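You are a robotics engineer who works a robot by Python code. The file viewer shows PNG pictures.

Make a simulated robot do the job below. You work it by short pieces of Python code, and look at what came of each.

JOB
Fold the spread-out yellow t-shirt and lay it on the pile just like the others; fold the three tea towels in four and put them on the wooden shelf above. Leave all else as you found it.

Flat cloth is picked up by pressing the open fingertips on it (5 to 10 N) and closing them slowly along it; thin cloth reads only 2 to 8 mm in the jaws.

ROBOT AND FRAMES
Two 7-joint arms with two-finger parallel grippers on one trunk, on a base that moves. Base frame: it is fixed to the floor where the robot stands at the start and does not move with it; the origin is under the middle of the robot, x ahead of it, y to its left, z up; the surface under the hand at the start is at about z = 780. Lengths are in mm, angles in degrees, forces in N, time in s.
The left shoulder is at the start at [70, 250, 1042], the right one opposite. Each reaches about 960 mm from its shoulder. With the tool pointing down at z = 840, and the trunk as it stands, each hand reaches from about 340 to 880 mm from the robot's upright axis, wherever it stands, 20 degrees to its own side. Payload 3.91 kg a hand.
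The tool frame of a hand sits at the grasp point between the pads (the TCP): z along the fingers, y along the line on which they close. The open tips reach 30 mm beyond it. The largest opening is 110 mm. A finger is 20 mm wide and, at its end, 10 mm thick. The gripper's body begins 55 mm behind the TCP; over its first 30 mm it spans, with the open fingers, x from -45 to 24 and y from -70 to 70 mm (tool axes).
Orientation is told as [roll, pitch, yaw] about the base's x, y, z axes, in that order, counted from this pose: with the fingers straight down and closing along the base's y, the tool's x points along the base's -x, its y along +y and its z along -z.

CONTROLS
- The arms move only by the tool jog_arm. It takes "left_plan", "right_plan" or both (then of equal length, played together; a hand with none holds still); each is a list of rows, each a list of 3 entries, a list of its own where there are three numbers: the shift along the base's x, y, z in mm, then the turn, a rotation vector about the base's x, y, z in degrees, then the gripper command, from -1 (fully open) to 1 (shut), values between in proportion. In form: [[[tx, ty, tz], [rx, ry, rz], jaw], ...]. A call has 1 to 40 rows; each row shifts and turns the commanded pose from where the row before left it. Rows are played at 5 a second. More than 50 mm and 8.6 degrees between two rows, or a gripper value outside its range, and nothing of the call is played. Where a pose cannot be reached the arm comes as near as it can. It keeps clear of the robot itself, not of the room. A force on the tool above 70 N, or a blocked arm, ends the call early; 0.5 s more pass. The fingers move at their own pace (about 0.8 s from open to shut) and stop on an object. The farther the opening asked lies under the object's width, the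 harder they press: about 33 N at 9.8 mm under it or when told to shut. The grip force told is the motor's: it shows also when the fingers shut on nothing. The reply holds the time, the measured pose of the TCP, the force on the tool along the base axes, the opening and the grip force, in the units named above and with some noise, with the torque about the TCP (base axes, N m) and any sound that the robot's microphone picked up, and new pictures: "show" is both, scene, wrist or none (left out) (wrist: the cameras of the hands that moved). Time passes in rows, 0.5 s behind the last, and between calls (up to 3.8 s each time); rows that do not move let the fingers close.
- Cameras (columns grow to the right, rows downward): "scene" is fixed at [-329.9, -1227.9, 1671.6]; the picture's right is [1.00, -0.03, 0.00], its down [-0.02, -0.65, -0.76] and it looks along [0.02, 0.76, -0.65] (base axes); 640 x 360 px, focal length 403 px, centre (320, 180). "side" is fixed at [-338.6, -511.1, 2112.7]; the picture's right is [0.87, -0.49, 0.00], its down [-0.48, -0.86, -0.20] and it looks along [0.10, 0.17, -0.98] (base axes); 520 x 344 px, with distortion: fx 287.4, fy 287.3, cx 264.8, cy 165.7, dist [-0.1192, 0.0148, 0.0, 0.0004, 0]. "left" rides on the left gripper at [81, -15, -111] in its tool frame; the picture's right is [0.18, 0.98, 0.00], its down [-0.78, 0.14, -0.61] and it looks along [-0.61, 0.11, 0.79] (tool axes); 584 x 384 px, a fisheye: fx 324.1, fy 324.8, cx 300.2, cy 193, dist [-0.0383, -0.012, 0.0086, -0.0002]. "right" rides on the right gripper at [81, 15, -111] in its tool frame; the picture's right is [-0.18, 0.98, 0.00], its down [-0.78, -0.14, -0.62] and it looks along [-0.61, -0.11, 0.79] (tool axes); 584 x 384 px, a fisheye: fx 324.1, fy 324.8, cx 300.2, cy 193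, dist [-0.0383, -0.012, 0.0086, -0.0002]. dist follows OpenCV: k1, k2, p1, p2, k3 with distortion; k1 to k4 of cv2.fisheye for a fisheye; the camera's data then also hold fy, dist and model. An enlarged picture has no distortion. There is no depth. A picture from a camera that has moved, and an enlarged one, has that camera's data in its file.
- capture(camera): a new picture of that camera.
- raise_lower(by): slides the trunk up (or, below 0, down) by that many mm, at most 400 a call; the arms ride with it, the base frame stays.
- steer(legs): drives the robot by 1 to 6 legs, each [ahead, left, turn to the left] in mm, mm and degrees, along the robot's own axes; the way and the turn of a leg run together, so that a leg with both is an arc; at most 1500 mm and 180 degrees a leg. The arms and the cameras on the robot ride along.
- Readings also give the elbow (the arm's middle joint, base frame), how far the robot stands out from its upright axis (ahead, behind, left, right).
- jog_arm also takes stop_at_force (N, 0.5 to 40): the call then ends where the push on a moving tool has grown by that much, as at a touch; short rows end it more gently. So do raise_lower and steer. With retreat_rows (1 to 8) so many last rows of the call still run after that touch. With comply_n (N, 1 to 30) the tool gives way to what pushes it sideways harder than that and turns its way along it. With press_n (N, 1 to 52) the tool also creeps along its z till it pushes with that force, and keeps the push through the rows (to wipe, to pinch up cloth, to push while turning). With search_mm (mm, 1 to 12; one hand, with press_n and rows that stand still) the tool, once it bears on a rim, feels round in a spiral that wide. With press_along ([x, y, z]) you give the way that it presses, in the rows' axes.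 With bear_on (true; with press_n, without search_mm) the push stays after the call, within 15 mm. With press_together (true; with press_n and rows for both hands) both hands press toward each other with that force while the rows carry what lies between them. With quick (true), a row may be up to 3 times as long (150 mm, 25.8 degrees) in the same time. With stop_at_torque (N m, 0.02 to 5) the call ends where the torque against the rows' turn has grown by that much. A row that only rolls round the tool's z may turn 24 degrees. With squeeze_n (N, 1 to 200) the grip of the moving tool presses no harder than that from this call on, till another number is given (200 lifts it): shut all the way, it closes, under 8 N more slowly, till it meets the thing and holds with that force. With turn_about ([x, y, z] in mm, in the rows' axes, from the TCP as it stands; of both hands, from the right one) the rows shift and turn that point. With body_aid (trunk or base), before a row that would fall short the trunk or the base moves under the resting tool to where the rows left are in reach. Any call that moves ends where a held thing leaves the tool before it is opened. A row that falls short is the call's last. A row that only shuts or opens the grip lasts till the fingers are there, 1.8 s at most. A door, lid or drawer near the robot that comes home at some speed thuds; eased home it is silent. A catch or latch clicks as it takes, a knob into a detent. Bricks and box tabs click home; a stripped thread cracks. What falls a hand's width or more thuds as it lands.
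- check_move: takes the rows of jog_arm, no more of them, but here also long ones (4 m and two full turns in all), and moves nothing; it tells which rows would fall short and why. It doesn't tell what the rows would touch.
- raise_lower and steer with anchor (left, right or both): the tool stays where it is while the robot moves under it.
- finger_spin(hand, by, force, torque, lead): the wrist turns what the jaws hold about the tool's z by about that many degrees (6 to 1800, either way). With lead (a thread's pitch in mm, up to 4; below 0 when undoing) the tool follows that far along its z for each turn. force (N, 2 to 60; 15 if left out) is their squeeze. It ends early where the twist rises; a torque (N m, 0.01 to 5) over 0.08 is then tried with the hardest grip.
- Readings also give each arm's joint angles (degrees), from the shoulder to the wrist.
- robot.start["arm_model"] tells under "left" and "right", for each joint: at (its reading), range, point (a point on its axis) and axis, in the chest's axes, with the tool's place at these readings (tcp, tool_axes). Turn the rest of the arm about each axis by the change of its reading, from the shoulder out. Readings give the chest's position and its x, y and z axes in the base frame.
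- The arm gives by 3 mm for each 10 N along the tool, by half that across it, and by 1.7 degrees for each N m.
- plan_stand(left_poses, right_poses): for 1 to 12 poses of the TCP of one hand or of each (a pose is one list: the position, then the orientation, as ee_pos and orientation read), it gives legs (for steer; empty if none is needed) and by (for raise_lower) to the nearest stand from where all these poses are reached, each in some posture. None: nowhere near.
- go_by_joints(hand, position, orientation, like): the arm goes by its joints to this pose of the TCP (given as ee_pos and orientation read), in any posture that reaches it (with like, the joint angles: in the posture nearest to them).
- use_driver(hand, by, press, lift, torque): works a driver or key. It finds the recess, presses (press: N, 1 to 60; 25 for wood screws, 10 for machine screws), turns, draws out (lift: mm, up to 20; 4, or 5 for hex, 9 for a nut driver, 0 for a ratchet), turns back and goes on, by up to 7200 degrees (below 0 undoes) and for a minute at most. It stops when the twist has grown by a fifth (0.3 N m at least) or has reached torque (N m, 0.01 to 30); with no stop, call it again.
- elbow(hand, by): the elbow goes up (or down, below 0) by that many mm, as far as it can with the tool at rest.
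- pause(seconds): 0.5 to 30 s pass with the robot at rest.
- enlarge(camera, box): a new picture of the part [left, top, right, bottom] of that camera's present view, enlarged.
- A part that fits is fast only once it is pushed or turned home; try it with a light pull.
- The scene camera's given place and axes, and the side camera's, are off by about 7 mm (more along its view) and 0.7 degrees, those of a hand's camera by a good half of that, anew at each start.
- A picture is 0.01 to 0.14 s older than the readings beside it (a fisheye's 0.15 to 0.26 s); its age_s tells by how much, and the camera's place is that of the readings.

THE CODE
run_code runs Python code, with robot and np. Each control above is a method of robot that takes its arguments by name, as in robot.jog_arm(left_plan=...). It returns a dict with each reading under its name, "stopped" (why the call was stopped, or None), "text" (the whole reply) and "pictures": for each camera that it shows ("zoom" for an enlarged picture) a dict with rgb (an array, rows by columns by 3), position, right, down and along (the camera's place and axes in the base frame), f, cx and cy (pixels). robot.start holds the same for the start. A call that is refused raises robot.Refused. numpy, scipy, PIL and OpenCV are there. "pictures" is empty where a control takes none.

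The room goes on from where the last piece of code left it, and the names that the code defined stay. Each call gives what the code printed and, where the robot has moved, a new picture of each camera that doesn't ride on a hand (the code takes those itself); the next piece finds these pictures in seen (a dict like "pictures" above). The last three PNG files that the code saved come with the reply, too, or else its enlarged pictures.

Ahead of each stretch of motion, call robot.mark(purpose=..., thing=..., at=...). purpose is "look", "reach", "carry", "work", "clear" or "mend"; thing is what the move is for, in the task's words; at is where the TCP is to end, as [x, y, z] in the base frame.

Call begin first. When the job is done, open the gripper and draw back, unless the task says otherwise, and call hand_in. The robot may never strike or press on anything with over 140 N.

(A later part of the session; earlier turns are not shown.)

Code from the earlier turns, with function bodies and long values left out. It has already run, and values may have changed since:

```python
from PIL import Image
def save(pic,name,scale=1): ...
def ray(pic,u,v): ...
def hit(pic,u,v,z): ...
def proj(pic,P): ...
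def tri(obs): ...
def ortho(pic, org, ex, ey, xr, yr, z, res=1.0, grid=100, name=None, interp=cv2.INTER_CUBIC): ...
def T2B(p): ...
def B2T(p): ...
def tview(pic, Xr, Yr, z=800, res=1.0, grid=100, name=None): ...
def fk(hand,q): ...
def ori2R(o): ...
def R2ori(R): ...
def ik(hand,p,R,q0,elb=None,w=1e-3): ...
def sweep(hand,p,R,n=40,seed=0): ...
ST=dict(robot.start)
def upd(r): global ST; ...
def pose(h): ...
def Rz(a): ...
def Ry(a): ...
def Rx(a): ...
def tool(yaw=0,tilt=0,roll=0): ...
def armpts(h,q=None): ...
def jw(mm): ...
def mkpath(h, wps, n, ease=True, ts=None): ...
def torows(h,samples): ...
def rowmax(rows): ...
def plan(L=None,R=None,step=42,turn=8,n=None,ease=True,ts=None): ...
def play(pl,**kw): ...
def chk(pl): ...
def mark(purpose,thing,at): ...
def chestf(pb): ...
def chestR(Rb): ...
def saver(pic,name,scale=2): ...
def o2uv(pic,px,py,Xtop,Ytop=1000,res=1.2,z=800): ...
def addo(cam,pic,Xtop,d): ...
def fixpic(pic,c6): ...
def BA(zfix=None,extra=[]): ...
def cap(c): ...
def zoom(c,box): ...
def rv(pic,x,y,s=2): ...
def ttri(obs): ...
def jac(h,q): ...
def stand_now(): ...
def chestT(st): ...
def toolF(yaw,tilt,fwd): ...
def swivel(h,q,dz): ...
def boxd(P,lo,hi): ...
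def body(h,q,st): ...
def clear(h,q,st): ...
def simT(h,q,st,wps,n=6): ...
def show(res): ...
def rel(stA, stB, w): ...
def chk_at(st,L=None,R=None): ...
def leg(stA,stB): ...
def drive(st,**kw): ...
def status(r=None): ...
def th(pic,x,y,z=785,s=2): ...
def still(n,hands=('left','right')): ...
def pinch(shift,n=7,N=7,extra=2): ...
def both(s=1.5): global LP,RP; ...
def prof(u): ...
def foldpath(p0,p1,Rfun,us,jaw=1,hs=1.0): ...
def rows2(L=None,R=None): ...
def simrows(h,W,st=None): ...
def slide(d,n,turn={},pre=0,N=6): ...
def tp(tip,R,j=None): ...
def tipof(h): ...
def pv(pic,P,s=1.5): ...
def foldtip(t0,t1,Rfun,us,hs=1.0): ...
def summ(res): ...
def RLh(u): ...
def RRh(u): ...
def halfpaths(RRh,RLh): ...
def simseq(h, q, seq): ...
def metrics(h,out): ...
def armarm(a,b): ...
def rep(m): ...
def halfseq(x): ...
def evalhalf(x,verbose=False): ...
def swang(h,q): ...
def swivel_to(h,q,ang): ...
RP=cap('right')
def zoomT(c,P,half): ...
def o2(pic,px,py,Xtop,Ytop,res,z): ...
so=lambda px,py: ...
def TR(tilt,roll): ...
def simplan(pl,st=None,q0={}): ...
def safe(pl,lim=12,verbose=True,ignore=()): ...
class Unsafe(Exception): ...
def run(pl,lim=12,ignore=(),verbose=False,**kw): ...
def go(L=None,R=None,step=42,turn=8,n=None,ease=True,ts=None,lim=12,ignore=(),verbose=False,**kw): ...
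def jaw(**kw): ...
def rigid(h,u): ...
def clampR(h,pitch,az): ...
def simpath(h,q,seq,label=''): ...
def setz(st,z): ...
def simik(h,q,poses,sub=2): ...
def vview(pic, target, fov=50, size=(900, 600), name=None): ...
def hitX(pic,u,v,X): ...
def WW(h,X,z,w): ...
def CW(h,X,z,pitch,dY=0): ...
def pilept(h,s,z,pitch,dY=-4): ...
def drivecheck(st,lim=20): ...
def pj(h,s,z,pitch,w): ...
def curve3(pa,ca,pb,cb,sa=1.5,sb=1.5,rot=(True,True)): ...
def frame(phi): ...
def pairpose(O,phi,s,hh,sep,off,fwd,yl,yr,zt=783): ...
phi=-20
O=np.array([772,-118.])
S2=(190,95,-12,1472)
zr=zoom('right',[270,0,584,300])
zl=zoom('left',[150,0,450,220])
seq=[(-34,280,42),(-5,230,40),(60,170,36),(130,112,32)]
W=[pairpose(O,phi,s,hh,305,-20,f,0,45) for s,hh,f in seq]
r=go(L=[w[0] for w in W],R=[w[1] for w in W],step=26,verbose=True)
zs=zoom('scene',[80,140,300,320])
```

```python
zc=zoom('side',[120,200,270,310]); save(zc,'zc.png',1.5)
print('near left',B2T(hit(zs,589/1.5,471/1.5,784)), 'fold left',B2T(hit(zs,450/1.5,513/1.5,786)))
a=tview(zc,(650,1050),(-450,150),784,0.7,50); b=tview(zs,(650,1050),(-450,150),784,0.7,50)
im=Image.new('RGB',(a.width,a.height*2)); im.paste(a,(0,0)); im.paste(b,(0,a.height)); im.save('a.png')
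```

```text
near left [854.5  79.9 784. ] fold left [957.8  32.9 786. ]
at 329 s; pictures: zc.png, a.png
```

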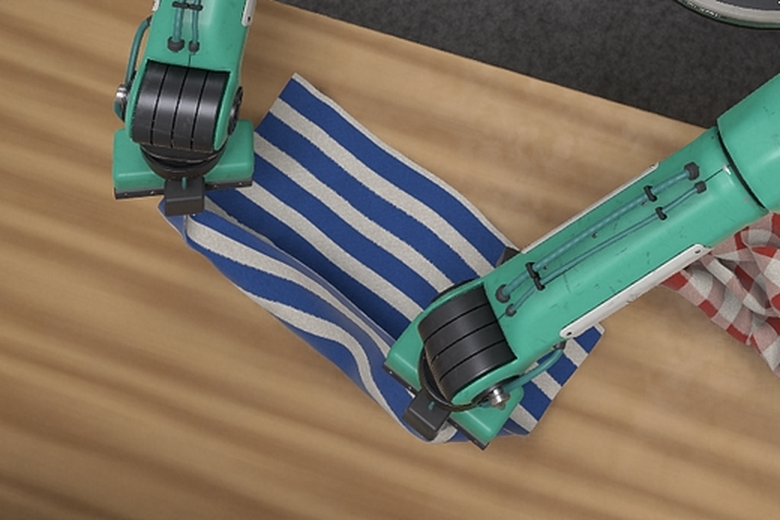

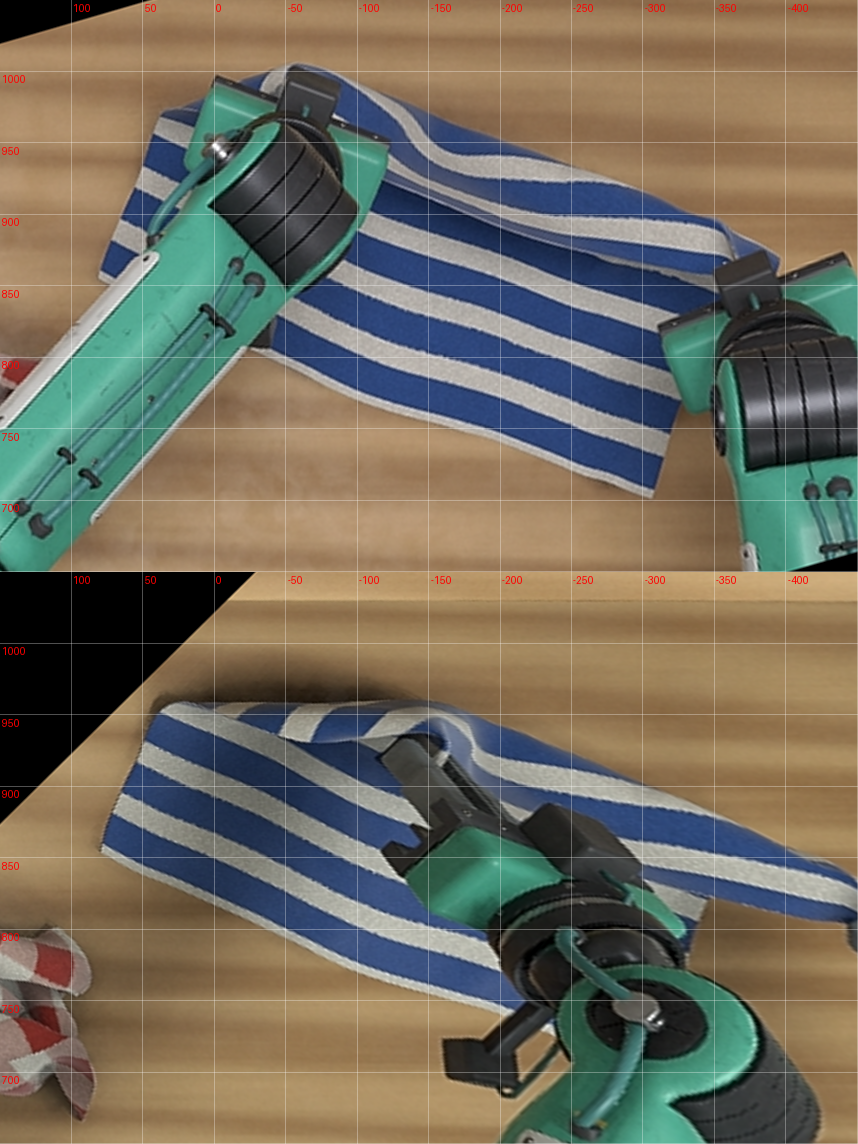

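```python
seq=[(88,98,25,308,-16),(48,62,16,311,-12),(22,16,8,312,-11)]
W=[pairpose(O,phi,s,hh,sep,off,f,0,45) for s,hh,f,sep,off in seq]
mark('work','blue striped tea towel',W[-1][0][0])
r=go(L=[w[0] for w in W],R=[w[1] for w in W],step=24,verbose=True); status(r)
both()
zs=zoom('scene',[80,140,300,320]); save(zs,'zs.png',1.5)
```

```text
left {'err': np.float64(0.2), 'cl': {}, 'jm': [98, 18, 111, 37, 150, 50, 145]} qend [35, -5, -34, 39, 14, -64, 20]
right {'err': np.float64(0.1), 'cl': {}, 'jm': [87, 39, 118, 60, 144, 45, 153]} qend [23, 16, -29, 62, 20, -70, -19]
arm-arm 171
stopped: None
t 331.4 stand [188.9, 94.6, -12.4, 1472.0]
left p [838.3  12.9 828.6] z [0.13, -0.05, -0.99] y [0.34, 0.94, -0.0] w 11.4 gf 31.6 F [ 0.1 -0.1 -0.2] elb [535, 233, 1154] q [34, -5, -34, 39, 13, -64, 19]
right p [ 732.1 -281.1  829. ] z [0.13, -0.05, -0.99] y [-0.42, 0.9, -0.1] w 2.2 gf 32.7 F [ 0.6 -0.7  0.5] elb [348, -292, 1121] q [23, 15, -29, 62, 20, -70, -19]
at 331 s; pictures: scene, side, l.png, r.png, zs.png
```

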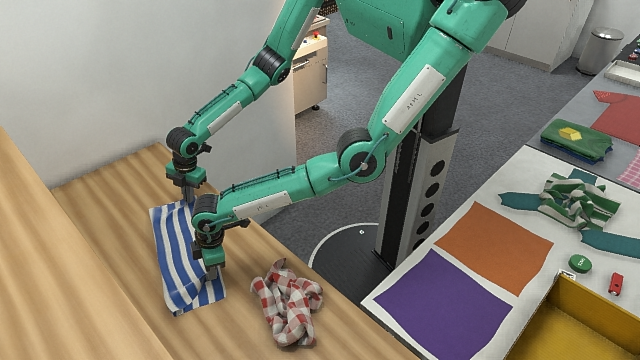

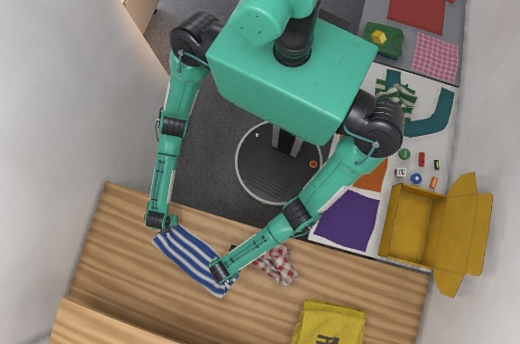

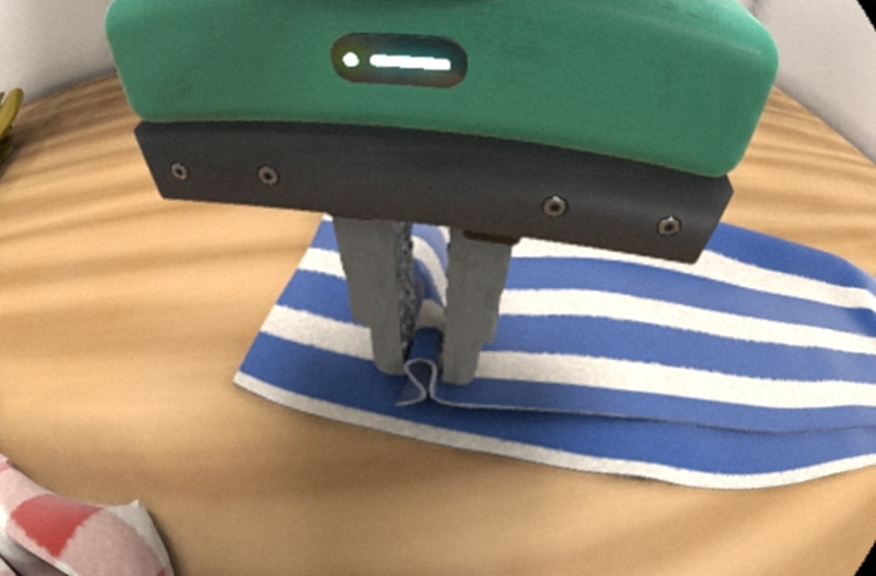

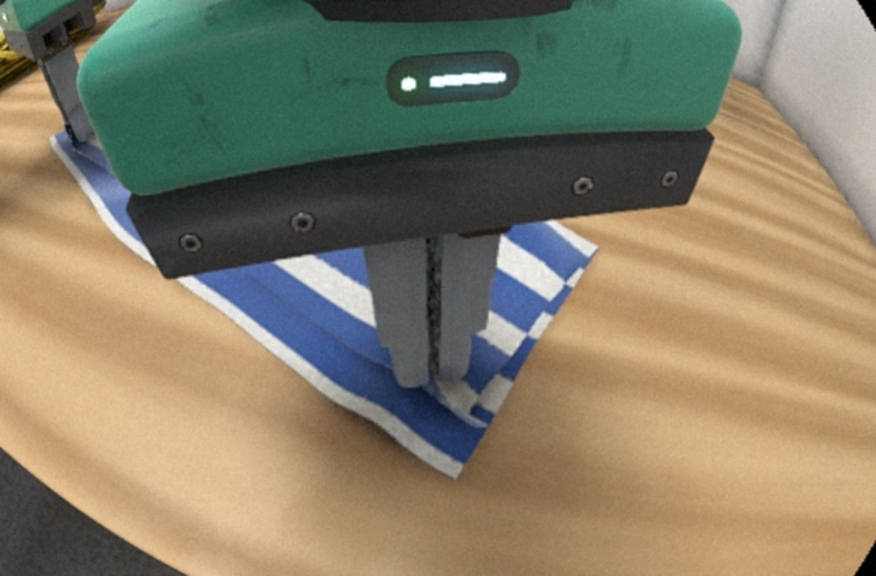

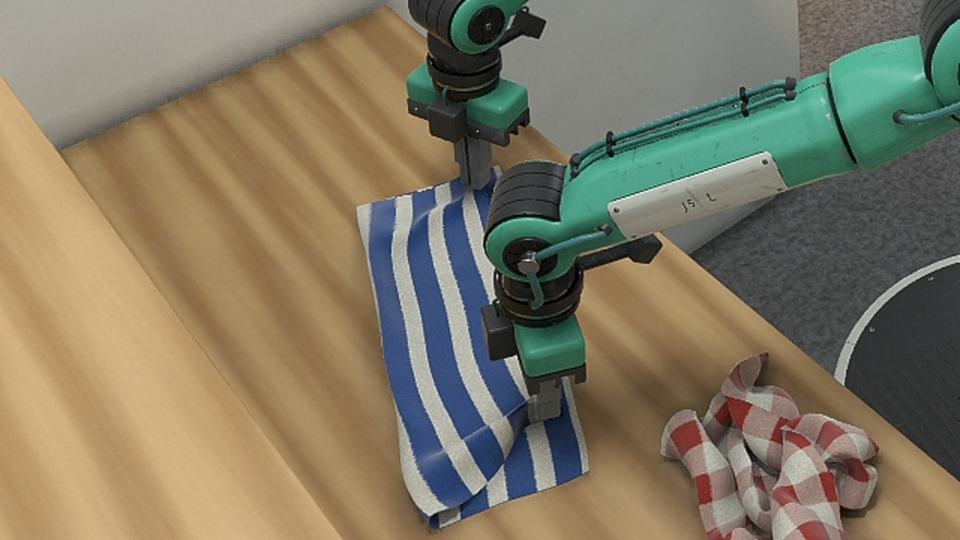

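```python
def st_(p): d,e=frame(phi); v=np.array(p)[:2]-O[:2]; return np.round([v@d[:2],v@e[:2]],1)
print('tips',st_(tipof('left')),st_(tipof('right')))
print('L corner',st_(th(LP,233,381,784,1.5)),'edge',[st_(th(LP,x,y,784,1.5)) for x,y in[(420,441),(600,474),(720,490),(870,468)]])
print('L hem',[st_(th(LP,x,y,z,1.5)) for x,y,z in[(396,405,793),(450,405,796),(600,414,792),(750,431,788),(870,428,788)]])
print('R corner',st_(th(RP,458,479,785,1.5)),'edge',[st_(th(RP,x,y,785,1.5)) for x,y in[(370,420),(300,378),(200,297)]], 'side',st_(th(RP,599,250,786,1.5)))
print('R hem',[st_(th(RP,x,y,z,1.5)) for x,y,z in[(488,425,793),(390,368,796),(320,328,790),(245,272,788)]])
zc=zoom('side',[120,200,270,310]); save(zc,'zc.png',1.5)
```

```text
tips [ 21.8 145.6] [  22.6 -166.9]
L corner [  3.4 215.8] edge [array([ -4.6, 144. ]), array([-8.8, 82.9]), array([-13.7,  34.8]), array([ -8. , -60.9])]
L hem [array([  2.2, 153.2]), array([  3.6, 136.1]), array([10. , 85.3]), array([ 9.6, 18.5]), array([ 11.4, -65. ])]
R corner [  -2.3 -198.1] edge [array([  -1.9, -162. ]), array([  -4.5, -131.3]), array([ -4.2, -67.6])] side [ 137.4 -194.5]
R hem [array([  16.3, -196.6]), array([  13.6, -158.6]), array([  14.9, -124.2]), array([ 17.5, -75.1])]
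at 331 s; pictures: zc.png
```

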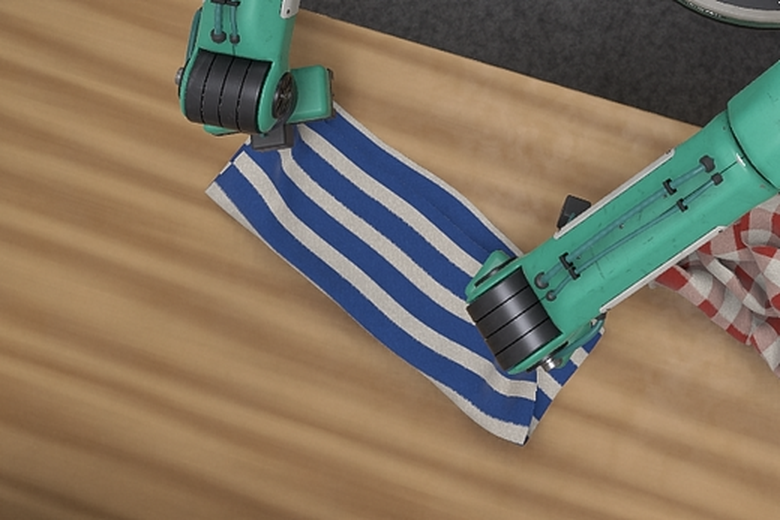

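```python
d,e=frame(phi)
def P(s,t,z): return np.array([O[0],O[1],z])+s*d+t*e
r=go(L=[tp(P(12,148,787),Rz(phi)@tool(0,2))],R=[tp(P(6,-165,790),Rz(phi)@tool(45,2))],n=3); status(r)
r=play(still(2,('left',)),press_n=3,press_along=[0,0,-1]); print(tipof('left'))
mark('clear','blue striped tea towel',P(12,172,815))
js=np.linspace(jw(11),jw(58),6)[1:]
r=play({'left_plan':[[T2B(e*23.5/5).tolist(),[0,0,0],float(j)] for j in js]},press_n=3,press_along=[0,0,-1]); status(r)
both()
```

```text
stopped: None
t 332.6 stand [189.0, 94.7, -12.4, 1472.0]
left p [832.8  16.8 817.2] z [0.03, -0.01, -1.0] y [0.34, 0.94, -0.0] w 11.4 gf 31.8 F [ 0.1 -0.1  0.1] elb [551, 212, 1173] q [38, -7, -33, 29, 15, -65, 16]
right p [ 720.6 -275.9  820.4] z [0.03, 0.02, -1.0] y [-0.42, 0.91, 0.0] w 2.2 gf 32.7 F [ 0.6 -0.6  0.5] elb [358, -289, 1124] q [24, 14, -28, 58, 25, -74, -22]
[834.6  16.1 785.1]
stopped: None
t 334.7 stand [188.9, 94.6, -12.4, 1472.0]
left p [841.8  38.7 814.9] z [0.03, -0.01, -1.0] y [0.34, 0.94, -0.0] w 57.8 gf 0.5 F [-0.5 -1.   2.2] elb [555, 223, 1172] q [38, -6, -32, 30, 16, -65, 14]
right p [ 720.4 -275.8  820.2] z [0.03, 0.02, -1.0] y [-0.42, 0.91, 0.01] w 2.2 gf 33.1 F [ 0.6 -0.2  0.9] elb [358, -289, 1124] q [24, 14, -28, 58, 25, -73, -22]
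at 335 s; pictures: scene, side, l.png, r.png
```

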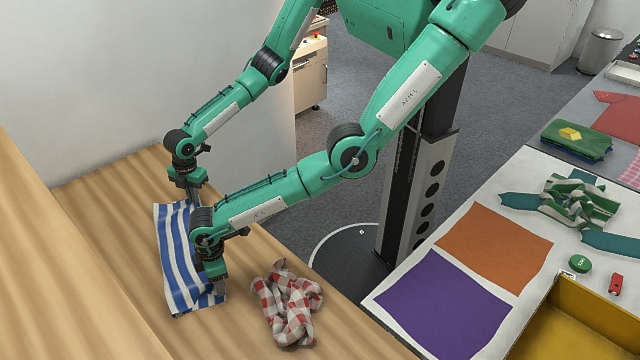

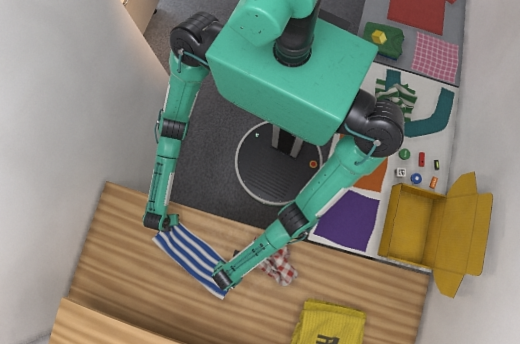

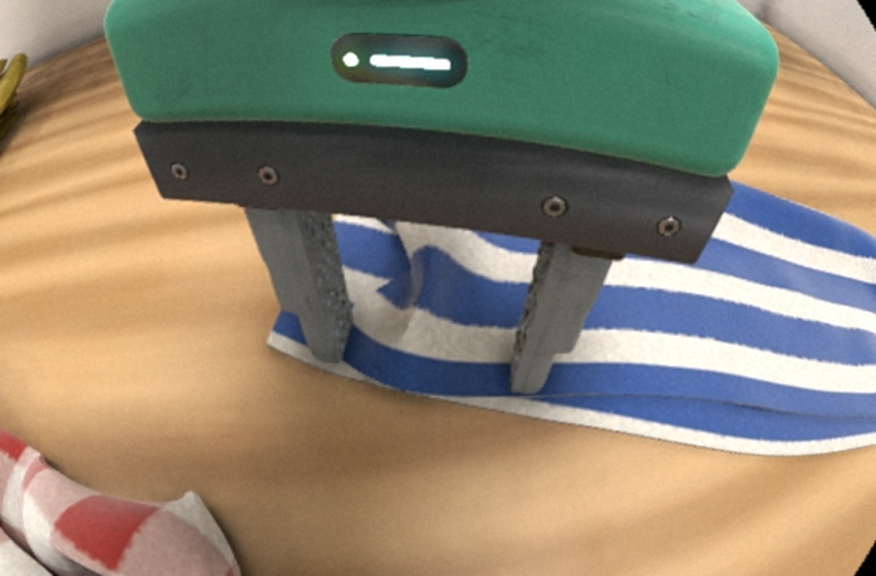

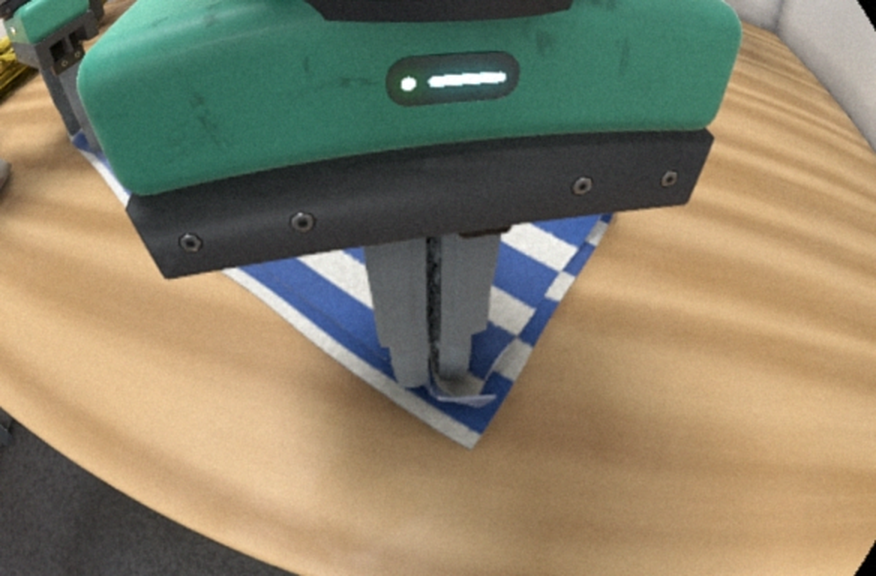

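```python
def mid_pinch(phi,c_near,c_far,z,ln=15,lf=8):
    return tp([*c_near[:2],z],Rz(phi)@tool(0,ln)), tp([*c_far[:2],z],Rz(phi)@tool(180,lf))
def carry(c,psi,pitch,sep,lean=12):
    # c: centre of the two fingertips; psi: heading of the pair (0 = side by side along Y, left hand at +Y)
    Q=Rz(psi); c=np.array(c,float); ee=Q@[0,1,0]
    return tp(c+ee*sep/2,Q@toolF(-90,lean,pitch)), tp(c-ee*sep/2,Q@toolF(90,lean,pitch))
def carry2(c,psi,az,pitch,sep,lean=12):
    # pitch is applied toward azimuth az
    Q=Rz(psi); c=np.array(c,float); ee=Q@[0,1,0]; T=Rz(az)@Ry(-pitch)@Rz(-az)
    return tp(c+T@ee*sep/2,T@Q@tool(-90,lean)), tp(c-T@ee*sep/2,T@Q@tool(90,lean))
now=stand_now()
cn,cf=P(20,7.5,0),P(113,7.5,0); cm=(cn+cf)/2
def test(S3,Ys=-60,verbose=True):
    hov=mid_pinch(phi,cn,cf,850); pin=mid_pinch(phi,cn,cf,785)
    W=[hov,pin,carry([cm[0],cm[1],900],phi+90,0,93),carry2([cm[0]+20,cm[1],1010],45,0,18,93),carry([980,Ys-30,1200],10,45,93),carry([1030,Ys,1380],0,62,93),carry([1320,Ys,1375],0,60,93),carry([1240,Ys,1260],0,55,93),carry([1120,Ys,1145],0,52,93)]
    M=[];M2=[]
    for i,h in enumerate(('left','right')):
        w0=rel(S3,now,hov[i]); p,R=pose(h)
        M.append(simpath(h,np.array(ST[h+'_joint angles']),[(now,p,R),(now,p+[0,0,40],R),(now,*w0[:2]),(S3,*hov[i][:2])],'pre'))
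        M2.append(simpath(h,M[-1]['q'],[(S3,*w[i][:2]) for w in W],'M'))
    print(S3,'armarm',int(armarm(*M)),[int((np.linalg.norm(A[:,None]-B[None],axis=2)-r[:,None]-s[None]).min()) for (A,r),(B,s) in zip(M2[0]['keys'],M2[1]['keys'])])
for S3 in [(380,30,-10,1472),(380,20,-20,1472),(340,20,-10,1472)]: test(S3)
```

```text
pre left {'err': np.float64(0.2), 'cl': {'chest': 27}, 'jm': [72, 19, 99, 35, 148, 36, 133]} [6, -3, -48, 84, -7, -79, 39] sw 3
M left {'err': np.float64(0.3), 'cl': {'shelf': 36, 'chest': 22}, 'jm': [72, 19, 89, 23, 143, 13, 123]} [42, 22, -53, 96, 6, -69, -30] sw 48
pre right {'err': np.float64(0.0), 'cl': {}, 'jm': [90, 38, 86, 59, 119, 32, 47]} [34, 16, -61, 72, 45, -83, -125] sw 50
M right {'err': np.float64(0.3), 'cl': {'shelf': 36}, 'jm': [96, 18, 84, 27, 115, 24, 43]} [35, 8, -37, 88, 15, -60, -65] sw 28
(380, 30, -10, 1472) armarm 36 [36, 38, 38, 38, 38, 38, 38, 38]
pre left {'err': np.float64(0.2), 'cl': {}, 'jm': [68, 19, 105, 35, 148, 34, 129]} [2, 3, -42, 92, -6, -80, 43] sw 5
M left {'err': np.float64(0.3), 'cl': {'shelf': 36}, 'jm': [68, 25, 95, 14, 143, 9, 125]} [34, 34, -45, 105, 7, -71, -27] sw 52
pre right {'err': np.float64(0.0), 'cl': {}, 'jm': [90, 27, 81, 59, 121, 32, 42]} [38, 4, -66, 61, 43, -83, -130] sw 46
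M right {'err': np.float64(10.5), 'cl': {'shelf': 36}, 'jm': [79, 6, 44, 18, 80, 24, 37]} [78, 9, -103, 78, 31, -38, -14] sw 94
(380, 20, -20, 1472) armarm 32 [31, 33, 38, 38, 38, 41, 38, 38]
pre left {'err': np.float64(0.2), 'cl': {'chest': 27}, 'jm': [76, 19, 102, 35, 148, 37, 136]} [10, -3, -45, 81, -4, -78, 36] sw 6
M left {'err': np.float64(0.3), 'cl': {'shelf': 36, 'chest': 21}, 'jm': [76, 19, 91, 28, 140, 17, 118]} [44, 21, -52, 89, 9, -64, -33] sw 48
pre right {'err': np.float64(0.0), 'cl': {}, 'jm': [90, 34, 86, 59, 119, 33, 44]} [38, 11, -61, 62, 45, -82, -128] sw 49
M right {'err': np.float64(0.3), 'cl': {'shelf': 36}, 'jm': [84, 9, 86, 10, 115, 25, 38]} [40, 4, -36, 79, 16, -57, -68] sw 26
(340, 20, -10, 1472) armarm 35 [33, 36, 38, 38, 38, 38, 38, 38]
at 335 s; pictures: none, as the robot has not moved
```

```python
mark('clear','blue striped tea towel',P(20,120,880))
r=play({'right_plan':[[[0,0,0],[0,0,0],jw(16)],[[0,0,1],[0,0,0],jw(26)]]})
r=go(L=[tp(P(12,171,815),Rz(phi)@tool(0,5),jw(58)),tp(P(18,140,860),Rz(phi)@tool(0,12),jw(58))],R=[tp(P(6,-165,820),Rz(phi)@tool(47,3),jw(32)),tp(P(40,-135,865),Rz(phi)@tool(65,5),jw(58))]); status(r)
both()
zs=zoom('scene',[80,140,300,320]); save(zs,'zs.png',1.5)
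```

```text
stopped: None
t 337.0 stand [188.9, 94.6, -12.4, 1472.0]
left p [830.4  10.3 889. ] z [0.2, -0.07, -0.98] y [0.34, 0.94, 0.0] w 57.8 gf 0.0 F [-0.2 -0.1 -0.6] elb [510, 264, 1131] q [29, -1, -34, 59, 10, -73, 22]
right p [ 760.5 -260.3  894.8] z [0.06, 0.06, -1.0] y [-0.7, 0.71, -0.0] w 58.1 gf 0.0 F [ 0.3 -0.6 -0.1] elb [380, -307, 1142] q [29, 17, -31, 65, 31, -80, -38]
at 337 s; pictures: scene, side, l.png, r.png, zs.png
```

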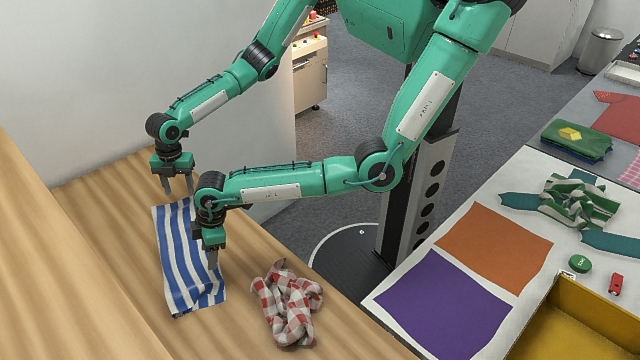

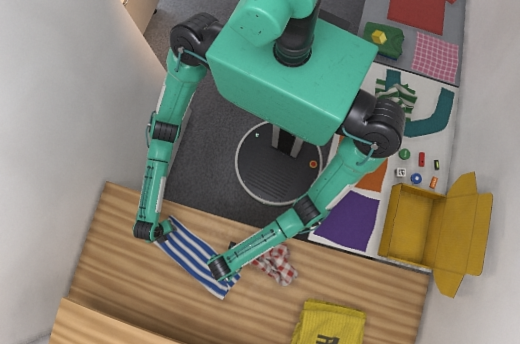

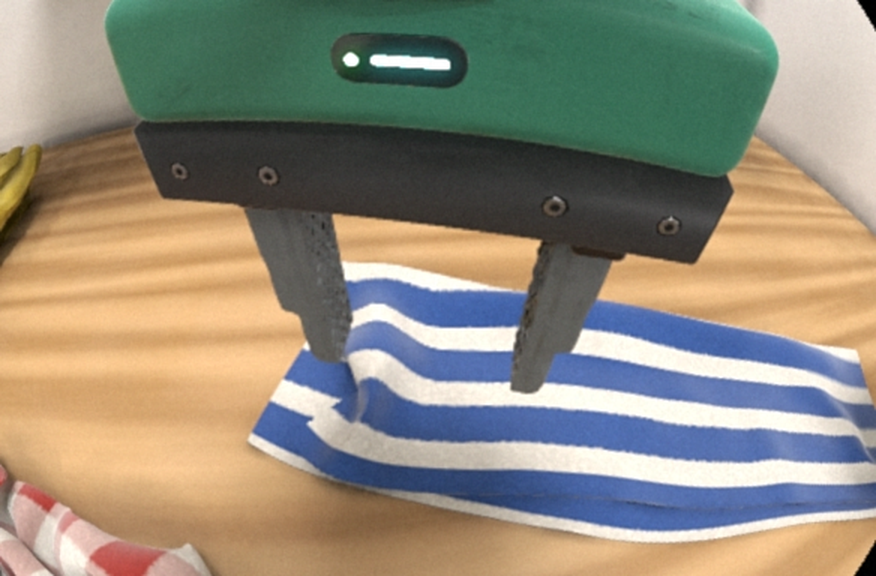

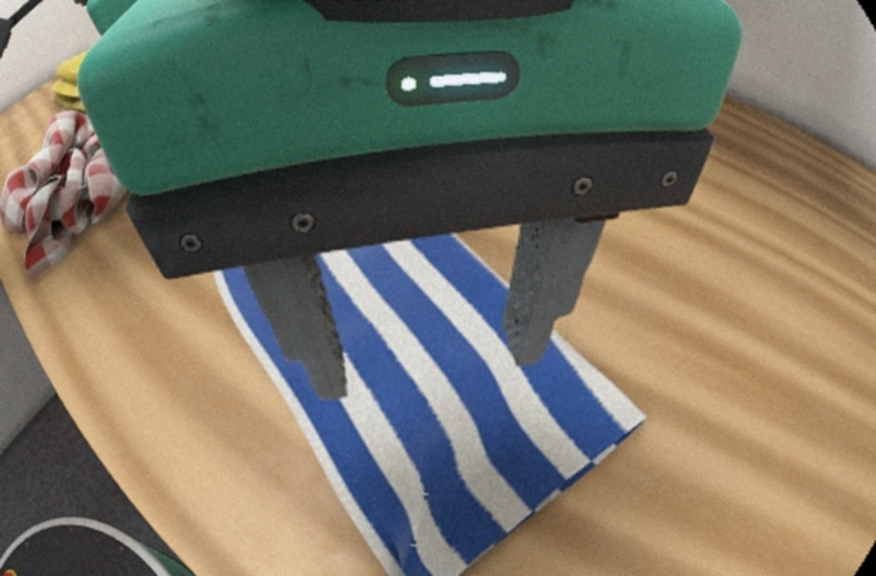

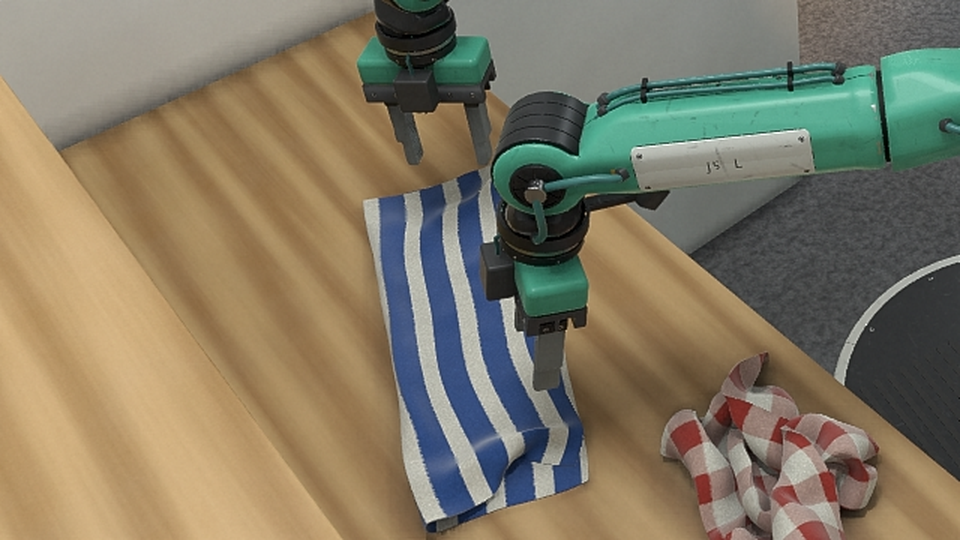

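```python
print('L near corner',st_(th(LP,248,440,784,1.5)),'far right',st_(th(LP,858,350,787,1.5)),st_(th(RP,646,417,787,1.5)))
print('fold edge',[st_(th(LP,x,y,787,1.5)) for x,y in[(400,264),(500,288),(650,309),(750,328)]],[st_(th(RP,x,y,787,1.5)) for x,y in[(458,234),(500,280),(580,358)]])
print('near edge',[st_(th(LP,x,y,784,1.5)) for x,y in[(500,521),(650,541),(800,528)]],'hem',[st_(th(LP,x,y,786,1.5)) for x,y in[(500,501),(650,506),(800,507)]])
print('scene',[st_(B2T(hit(zs,x/1.5,y/1.5,786))) for x,y in[(588,482),(428,528),(364,201)]])
S3=(380,30,-10,1472); now=stand_now()
hov=mid_pinch(phi,cn,cf,835)
M=[simpath(h,np.array(ST[h+'_joint angles']),[(now,*pose(h)),(S3,*pose(h)),(S3,*hov[i][:2])],'pre') for i,h in enumerate(('left','right'))]; print(armarm(*M))
if min(min(v for k,v in m['cl'].items()) for m in M)>15:
    mark('reach','blue striped tea towel',hov[0][0])
    r=drive(S3,anchor='both'); status(r)
```

```text
L near corner [  7.8 224.3] far right [ 131.  -190.1] [ 136.9 -191.3]
fold edge [array([153.1, 180.4]), array([142.9, 114.6]), array([143.3,  13.8]), array([138.6, -67.7])] [array([143.4, -21.2]), array([137.9, -70.3]), array([ 135.2, -141.4])]
near edge [array([ -7.6, 102.8]), array([-13.4,  32.4]), array([-12.1, -64.2])] hem [array([  1.3, 104. ]), array([ 4.1, 32.4]), array([ -0.1, -65.4])]
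scene [array([ 13.5, 225.5]), array([141.6, 211.4]), array([ 135.9, -200.7])]
pre left {'err': np.float64(0.3), 'cl': {'chest': 24}, 'jm': [70, 19, 100, 49, 155, 33, 134]} [6, -4, -47, 82, -8, -77, 38] sw 1
pre right {'err': np.float64(0.3), 'cl': {}, 'jm': [67, 39, 83, 42, 118, 31, 47]} [35, 16, -64, 69, 46, -81, -125] sw 52
36.204394216958846
stopped: None
t 341.7 stand [380.1, 29.5, -9.8, 1472.3]
left p [829.3   8.7 889.6] z [0.2, -0.07, -0.98] y [0.34, 0.94, 0.01] w 57.8 gf 0.1 F [-0.2 -0.2 -0.2] elb [547, 303, 1078] q [5, 8, -40, 94, 3, -82, 30]
right p [ 759.4 -261.4  895.3] z [0.06, 0.07, -1.0] y [-0.71, 0.71, 0.0] w 58.1 gf 0.1 F [ 0.2 -0.6  0.2] elb [401, -405, 1115] q [1, 28, -30, 102, 27, -83, -23]
at 342 s; pictures: scene, side
```

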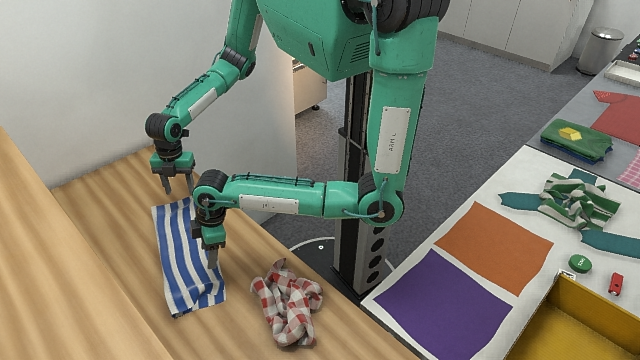

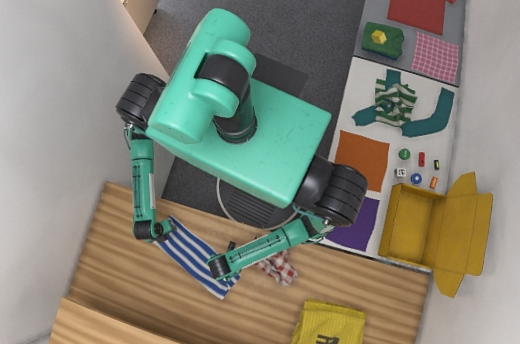

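```python
cn,cf=P(18,10,0),P(123,10,0); cm=(cn+cf)/2
hov=mid_pinch(phi,cn,cf,822,12,6)
mark('reach','blue striped tea towel',hov[0][0])
r=go(L=[tp(P(16,70,850),Rz(phi)@tool(0,12)),hov[0]],R=[tp(P(105,-55,858),Rz(phi)@tool(130,5)),hov[1]],verbose=True); status(r)
both()
```

```text
left {'err': np.float64(0.1), 'cl': {'chest': 20}, 'jm': [71, 18, 100, 50, 158, 32, 135]} qend [7, -5, -47, 78, -6, -77, 37]
right {'err': np.float64(0.3), 'cl': {}, 'jm': [68, 39, 83, 42, 120, 32, 47]} qend [35, 16, -64, 67, 44, -78, -125]
arm-arm 34
stopped: None
t 345.4 stand [380.0, 29.6, -9.8, 1472.4]
left p [ 786.8 -113.   851.5] z [0.19, -0.07, -0.98] y [0.34, 0.94, 0.0] w 57.8 gf 0.1 F [-0.1 -0.1 -0.1] elb [541, 206, 1080] q [6, -5, -46, 78, -6, -77, 37]
right p [ 894.8 -151.4  851.7] z [-0.1, 0.04, -0.99] y [-0.35, -0.94, 0.0] w 58.1 gf 0.1 F [ 0.2 -1.   0.1] elb [620, -354, 1158] q [35, 16, -65, 66, 45, -78, -125]
at 345 s; pictures: scene, side, l.png, r.png
```

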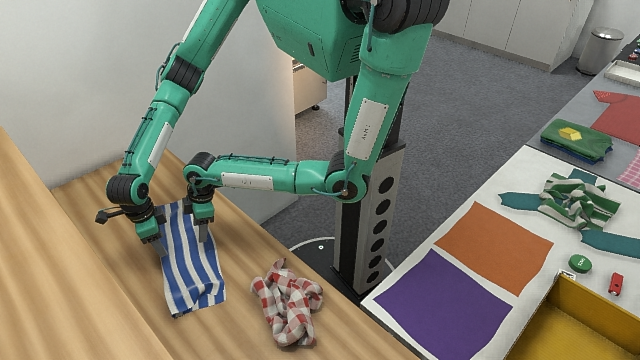

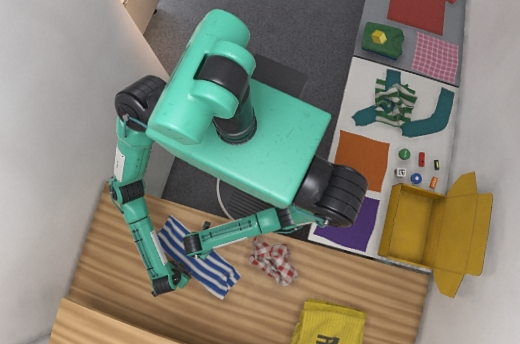

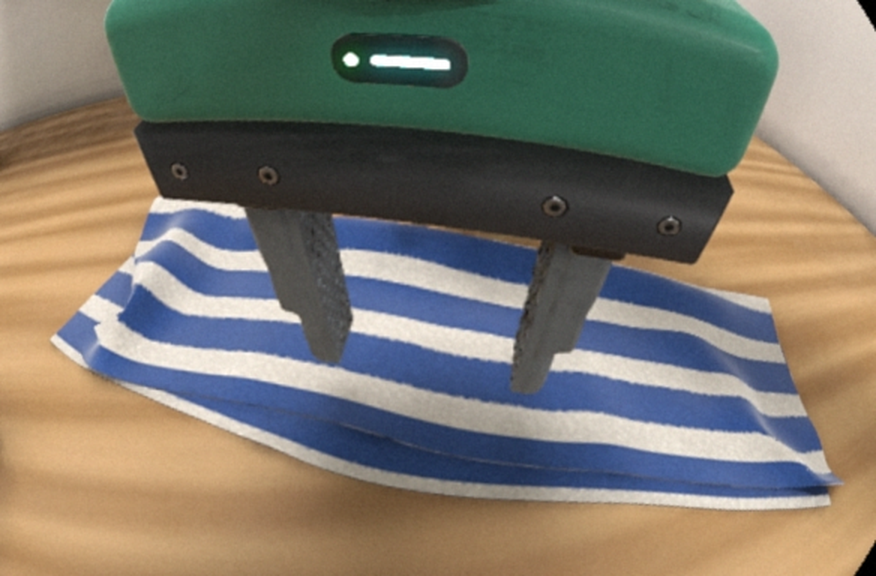

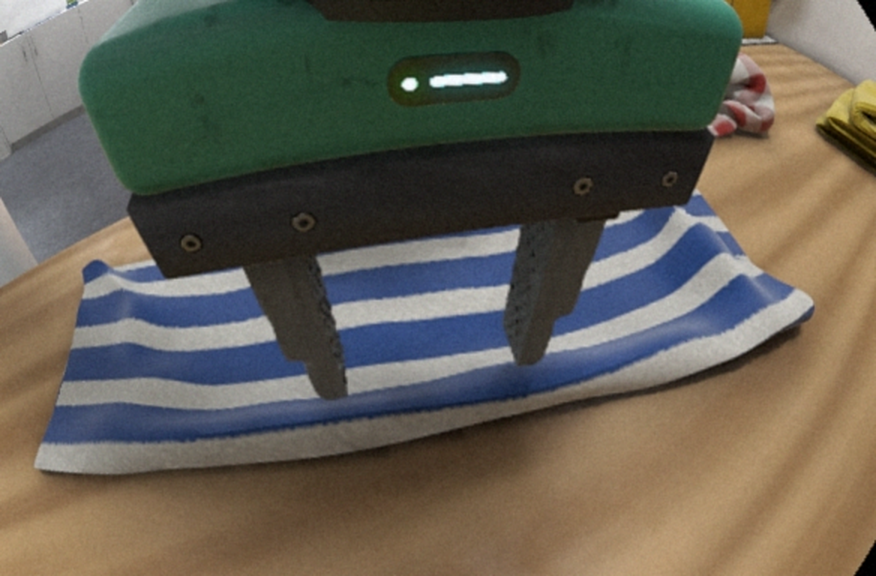

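```python
print('L',[st_(th(LP,x,y,z,1.5)) for x,y,z in[(51,341,784),(829,506,784),(842,484,790),(769,299,787),(157,198,790),(400,488,784),(400,444,786)]])
print('R',[st_(th(RP,x,y,z,1.5)) for x,y,z in[(35,466,787),(814,312,788),(430,438,787),(84,263,788),(700,195,784)]])
print(st_(tipof('left')),st_(tipof('right')))
```

```text
L [array([  6.1, 214.5]), array([ -16.4, -182.2]), array([  -8.4, -189.3]), array([ 125.6, -188. ]), array([141.3, 225.2]), array([-15.3,  13.2]), array([ 2. , 16.8])]
R [array([ 137.4, -184.9]), array([124.6, 239.7]), array([136.8,   8.9]), array([ -10. , -197.3]), array([  5.3, 226.1])]
[18.4  9.8] [123.5  10.6]
at 345 s; pictures: none, as the robot has not moved
```

```python
cn,cf=P(18,16,0),P(120,18,0); cm=(cn+cf)/2
pl_,pr_=mid_pinch(phi,cn,cf,790,9,4)
pr_=(pr_[0]+[0,0,3],pr_[1],None)
mark('reach','blue striped tea towel',pl_[0])
go(L=[pl_],R=[pr_],n=3)
r=play(still(5),press_n=8,press_along=[0,0,-1]); status(r); print(tipof('left'),tipof('right'),[np.round(B2T(np.array(r[h+'_ft_torque'])*1000)) for h in('left','right')])
r=pinch({'left':[0,0,0],'right':[0,0,0]},n=7,N=8,extra=1); status(r)
both()
zl=zoom('left',[240,70,380,190]); saver(zl,'zl.png',1.2); zr=zoom('right',[230,70,370,190]); saver(zr,'zr.png',1.2)
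```

```text
stopped: None
t 347.6 stand [380.0, 29.7, -9.8, 1472.6]
left p [ 790.  -107.1  813. ] z [0.15, -0.06, -0.99] y [0.35, 0.94, -0.0] w 57.6 gf 0.1 F [-0.7  2.4  9.7] elb [551, 199, 1083] q [8, -6, -45, 70, -4, -73, 36]
right p [ 892.3 -142.1  819.6] z [-0.06, 0.03, -1.0] y [-0.34, -0.94, -0.01] w 57.9 gf 0.1 F [-0.7 -2.   6.5] elb [617, -337, 1150] q [34, 13, -66, 62, 42, -72, -126]
[ 794.5 -108.9  783.4] [ 890.5 -141.3  789.7] [array([-23.,  92., -40.]), array([233.,  -3.,  10.])]
stopped: None
t 361.0 stand [380.0, 29.6, -9.8, 1472.5]
left p [ 789.9 -108.6  813.1] z [0.15, -0.06, -0.99] y [0.34, 0.94, -0.01] w 11.9 gf 30.9 F [ 0.5 -1.7  9.4] elb [550, 199, 1082] q [8, -6, -45, 70, -4, -73, 36]
right p [ 892.9 -142.3  818.5] z [-0.06, 0.02, -1.0] y [-0.34, -0.94, -0.0] w 2.0 gf 4.1 F [-0.4 -1.   7.2] elb [618, -336, 1150] q [34, 13, -66, 61, 42, -72, -125]
at 361 s; pictures: scene, side, r.png, zl.png, zr.png
```

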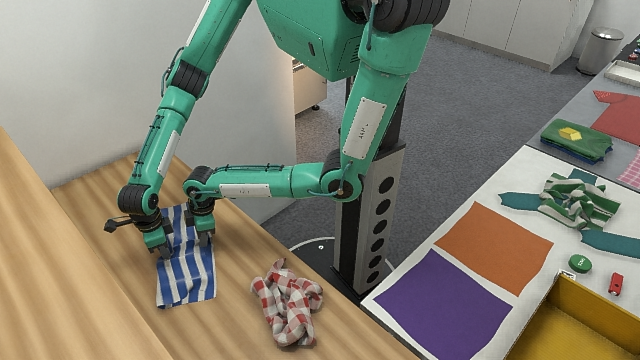

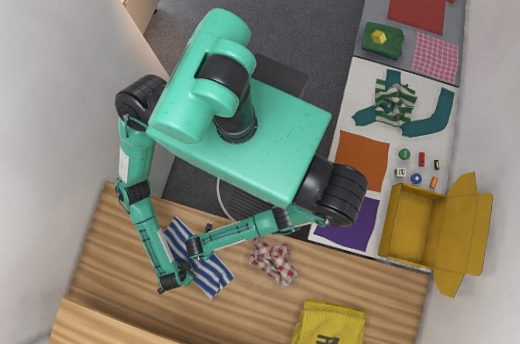

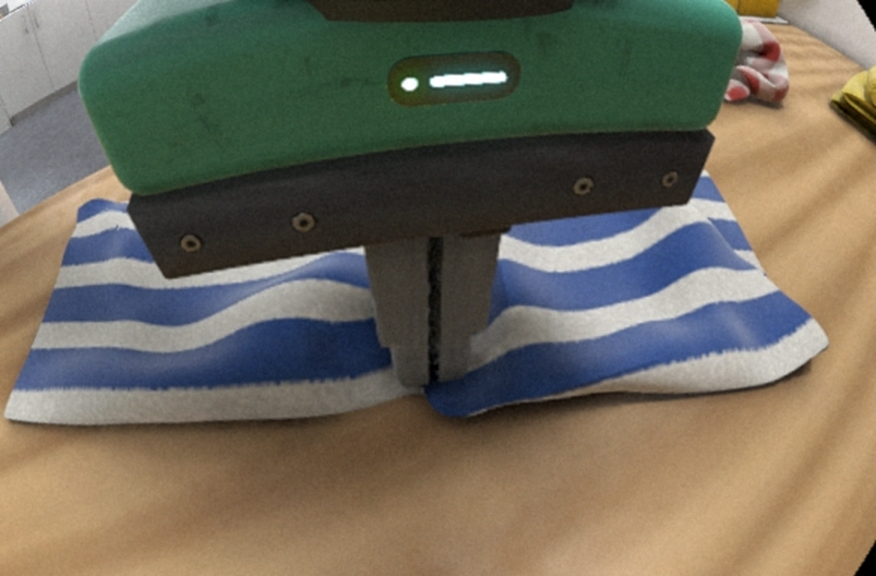

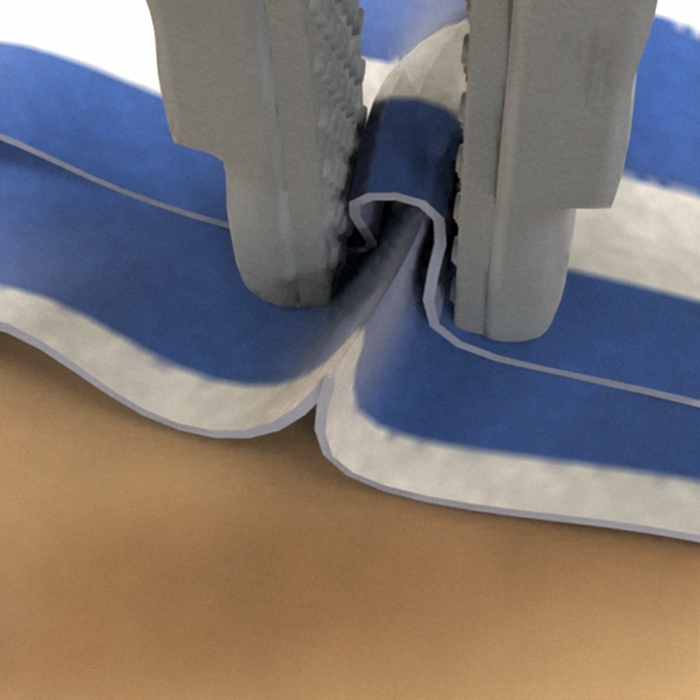

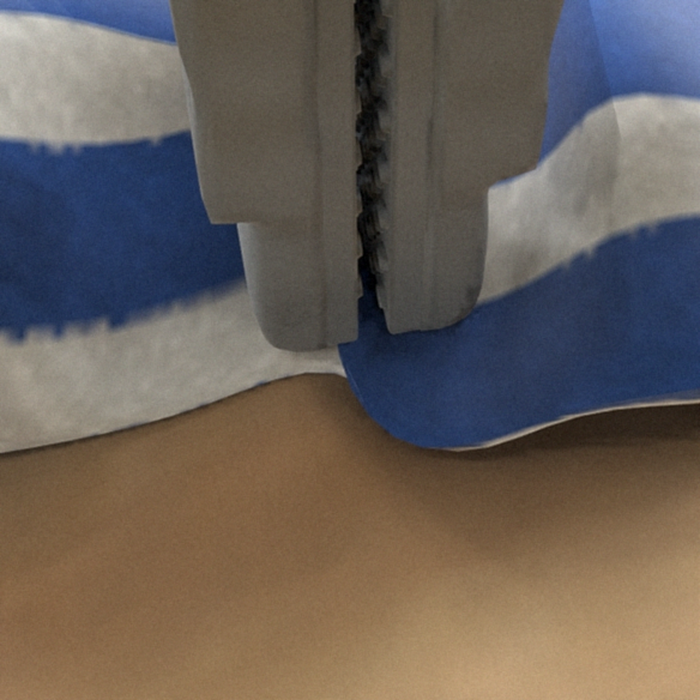

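```python
zs=zoom('scene',[130,190,250,315]); save(zs,'zs.png',1.3)
save_=Image.fromarray(np.asarray(LP['rgb']).astype(np.uint8)).rotate(180).resize((876,576)); save_.save('l.png')
r=upd(robot.pause(seconds=0.5)); status(r); print([np.round(B2T(np.array(r[h+'_ft_torque'])*1000)) for h in('left','right')])
```

```text
stopped: None
t 361.6 stand [380.0, 29.6, -9.8, 1472.5]
left p [ 790.  -108.7  813.1] z [0.15, -0.06, -0.99] y [0.34, 0.94, -0.01] w 11.9 gf 30.8 F [ 0.1 -1.8  9.4] elb [550, 199, 1082] q [8, -6, -45, 70, -4, -73, 36]
right p [ 893.  -142.3  818.5] z [-0.06, 0.02, -1.0] y [-0.34, -0.94, -0.0] w 2.0 gf 4.5 F [-0.5 -1.2  7.2] elb [618, -336, 1150] q [34, 13, -66, 61, 42, -72, -125]
[array([-99.,  -2.,  20.]), array([141.,   2.,  30.])]
at 362 s; pictures: scene, side, zs.png, l.png
```

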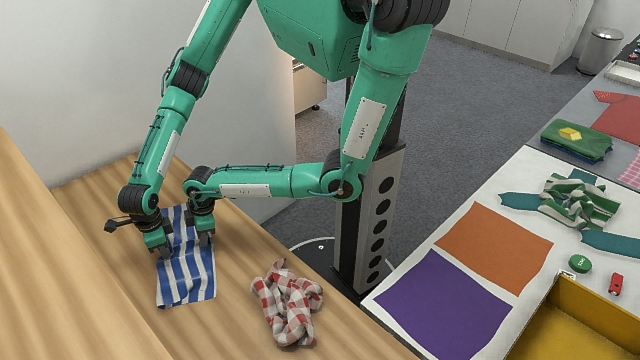

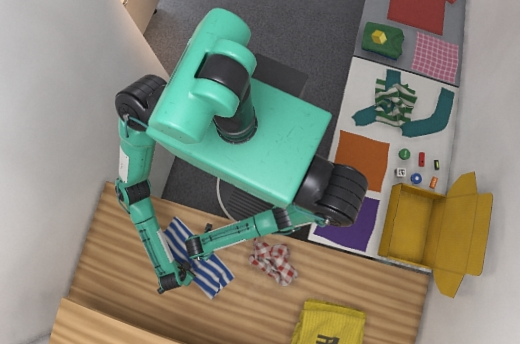

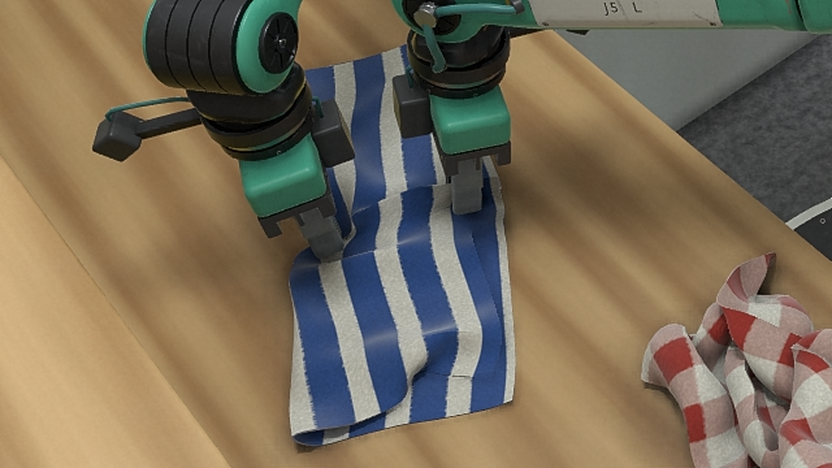

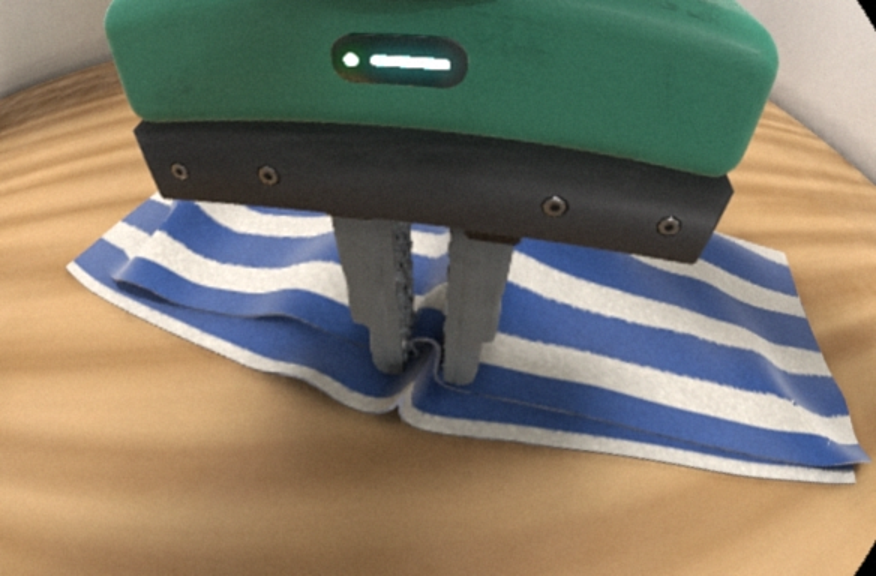

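```python
mark('mend','blue striped tea towel',P(116,17,830))
Rr=Rz(phi)@Rx(1.2)@tool(180,3)
print(Rr[:,1],Rr[:,2])
r=go(R=[tp(P(119,18,800),Rr,jw(14)),tp(P(116,17,818),Rr,jw(52))],n=4); status(r)
both()
zs=zoom('scene',[130,190,250,315]); save(zs,'zs.png',1.3)
```

```text
[-0.3 -0.9 -0. ] [-0.  0. -1.]
stopped: None
t 362.6 stand [380.0, 29.6, -9.8, 1472.2]
left p [ 790.  -108.7  813.1] z [0.15, -0.06, -0.99] y [0.34, 0.94, -0.01] w 11.9 gf 30.8 F [-0.4 -1.3  9.8] elb [550, 199, 1082] q [8, -6, -45, 70, -4, -73, 36]
right p [ 886.7 -143.8  844.5] z [-0.05, 0.04, -1.0] y [-0.34, -0.94, -0.02] w 51.6 gf 0.1 F [-0.3 -1.  -0.1] elb [610, -356, 1153] q [34, 16, -66, 69, 42, -75, -123]
at 363 s; pictures: scene, side, l.png, r.png, zs.png
```

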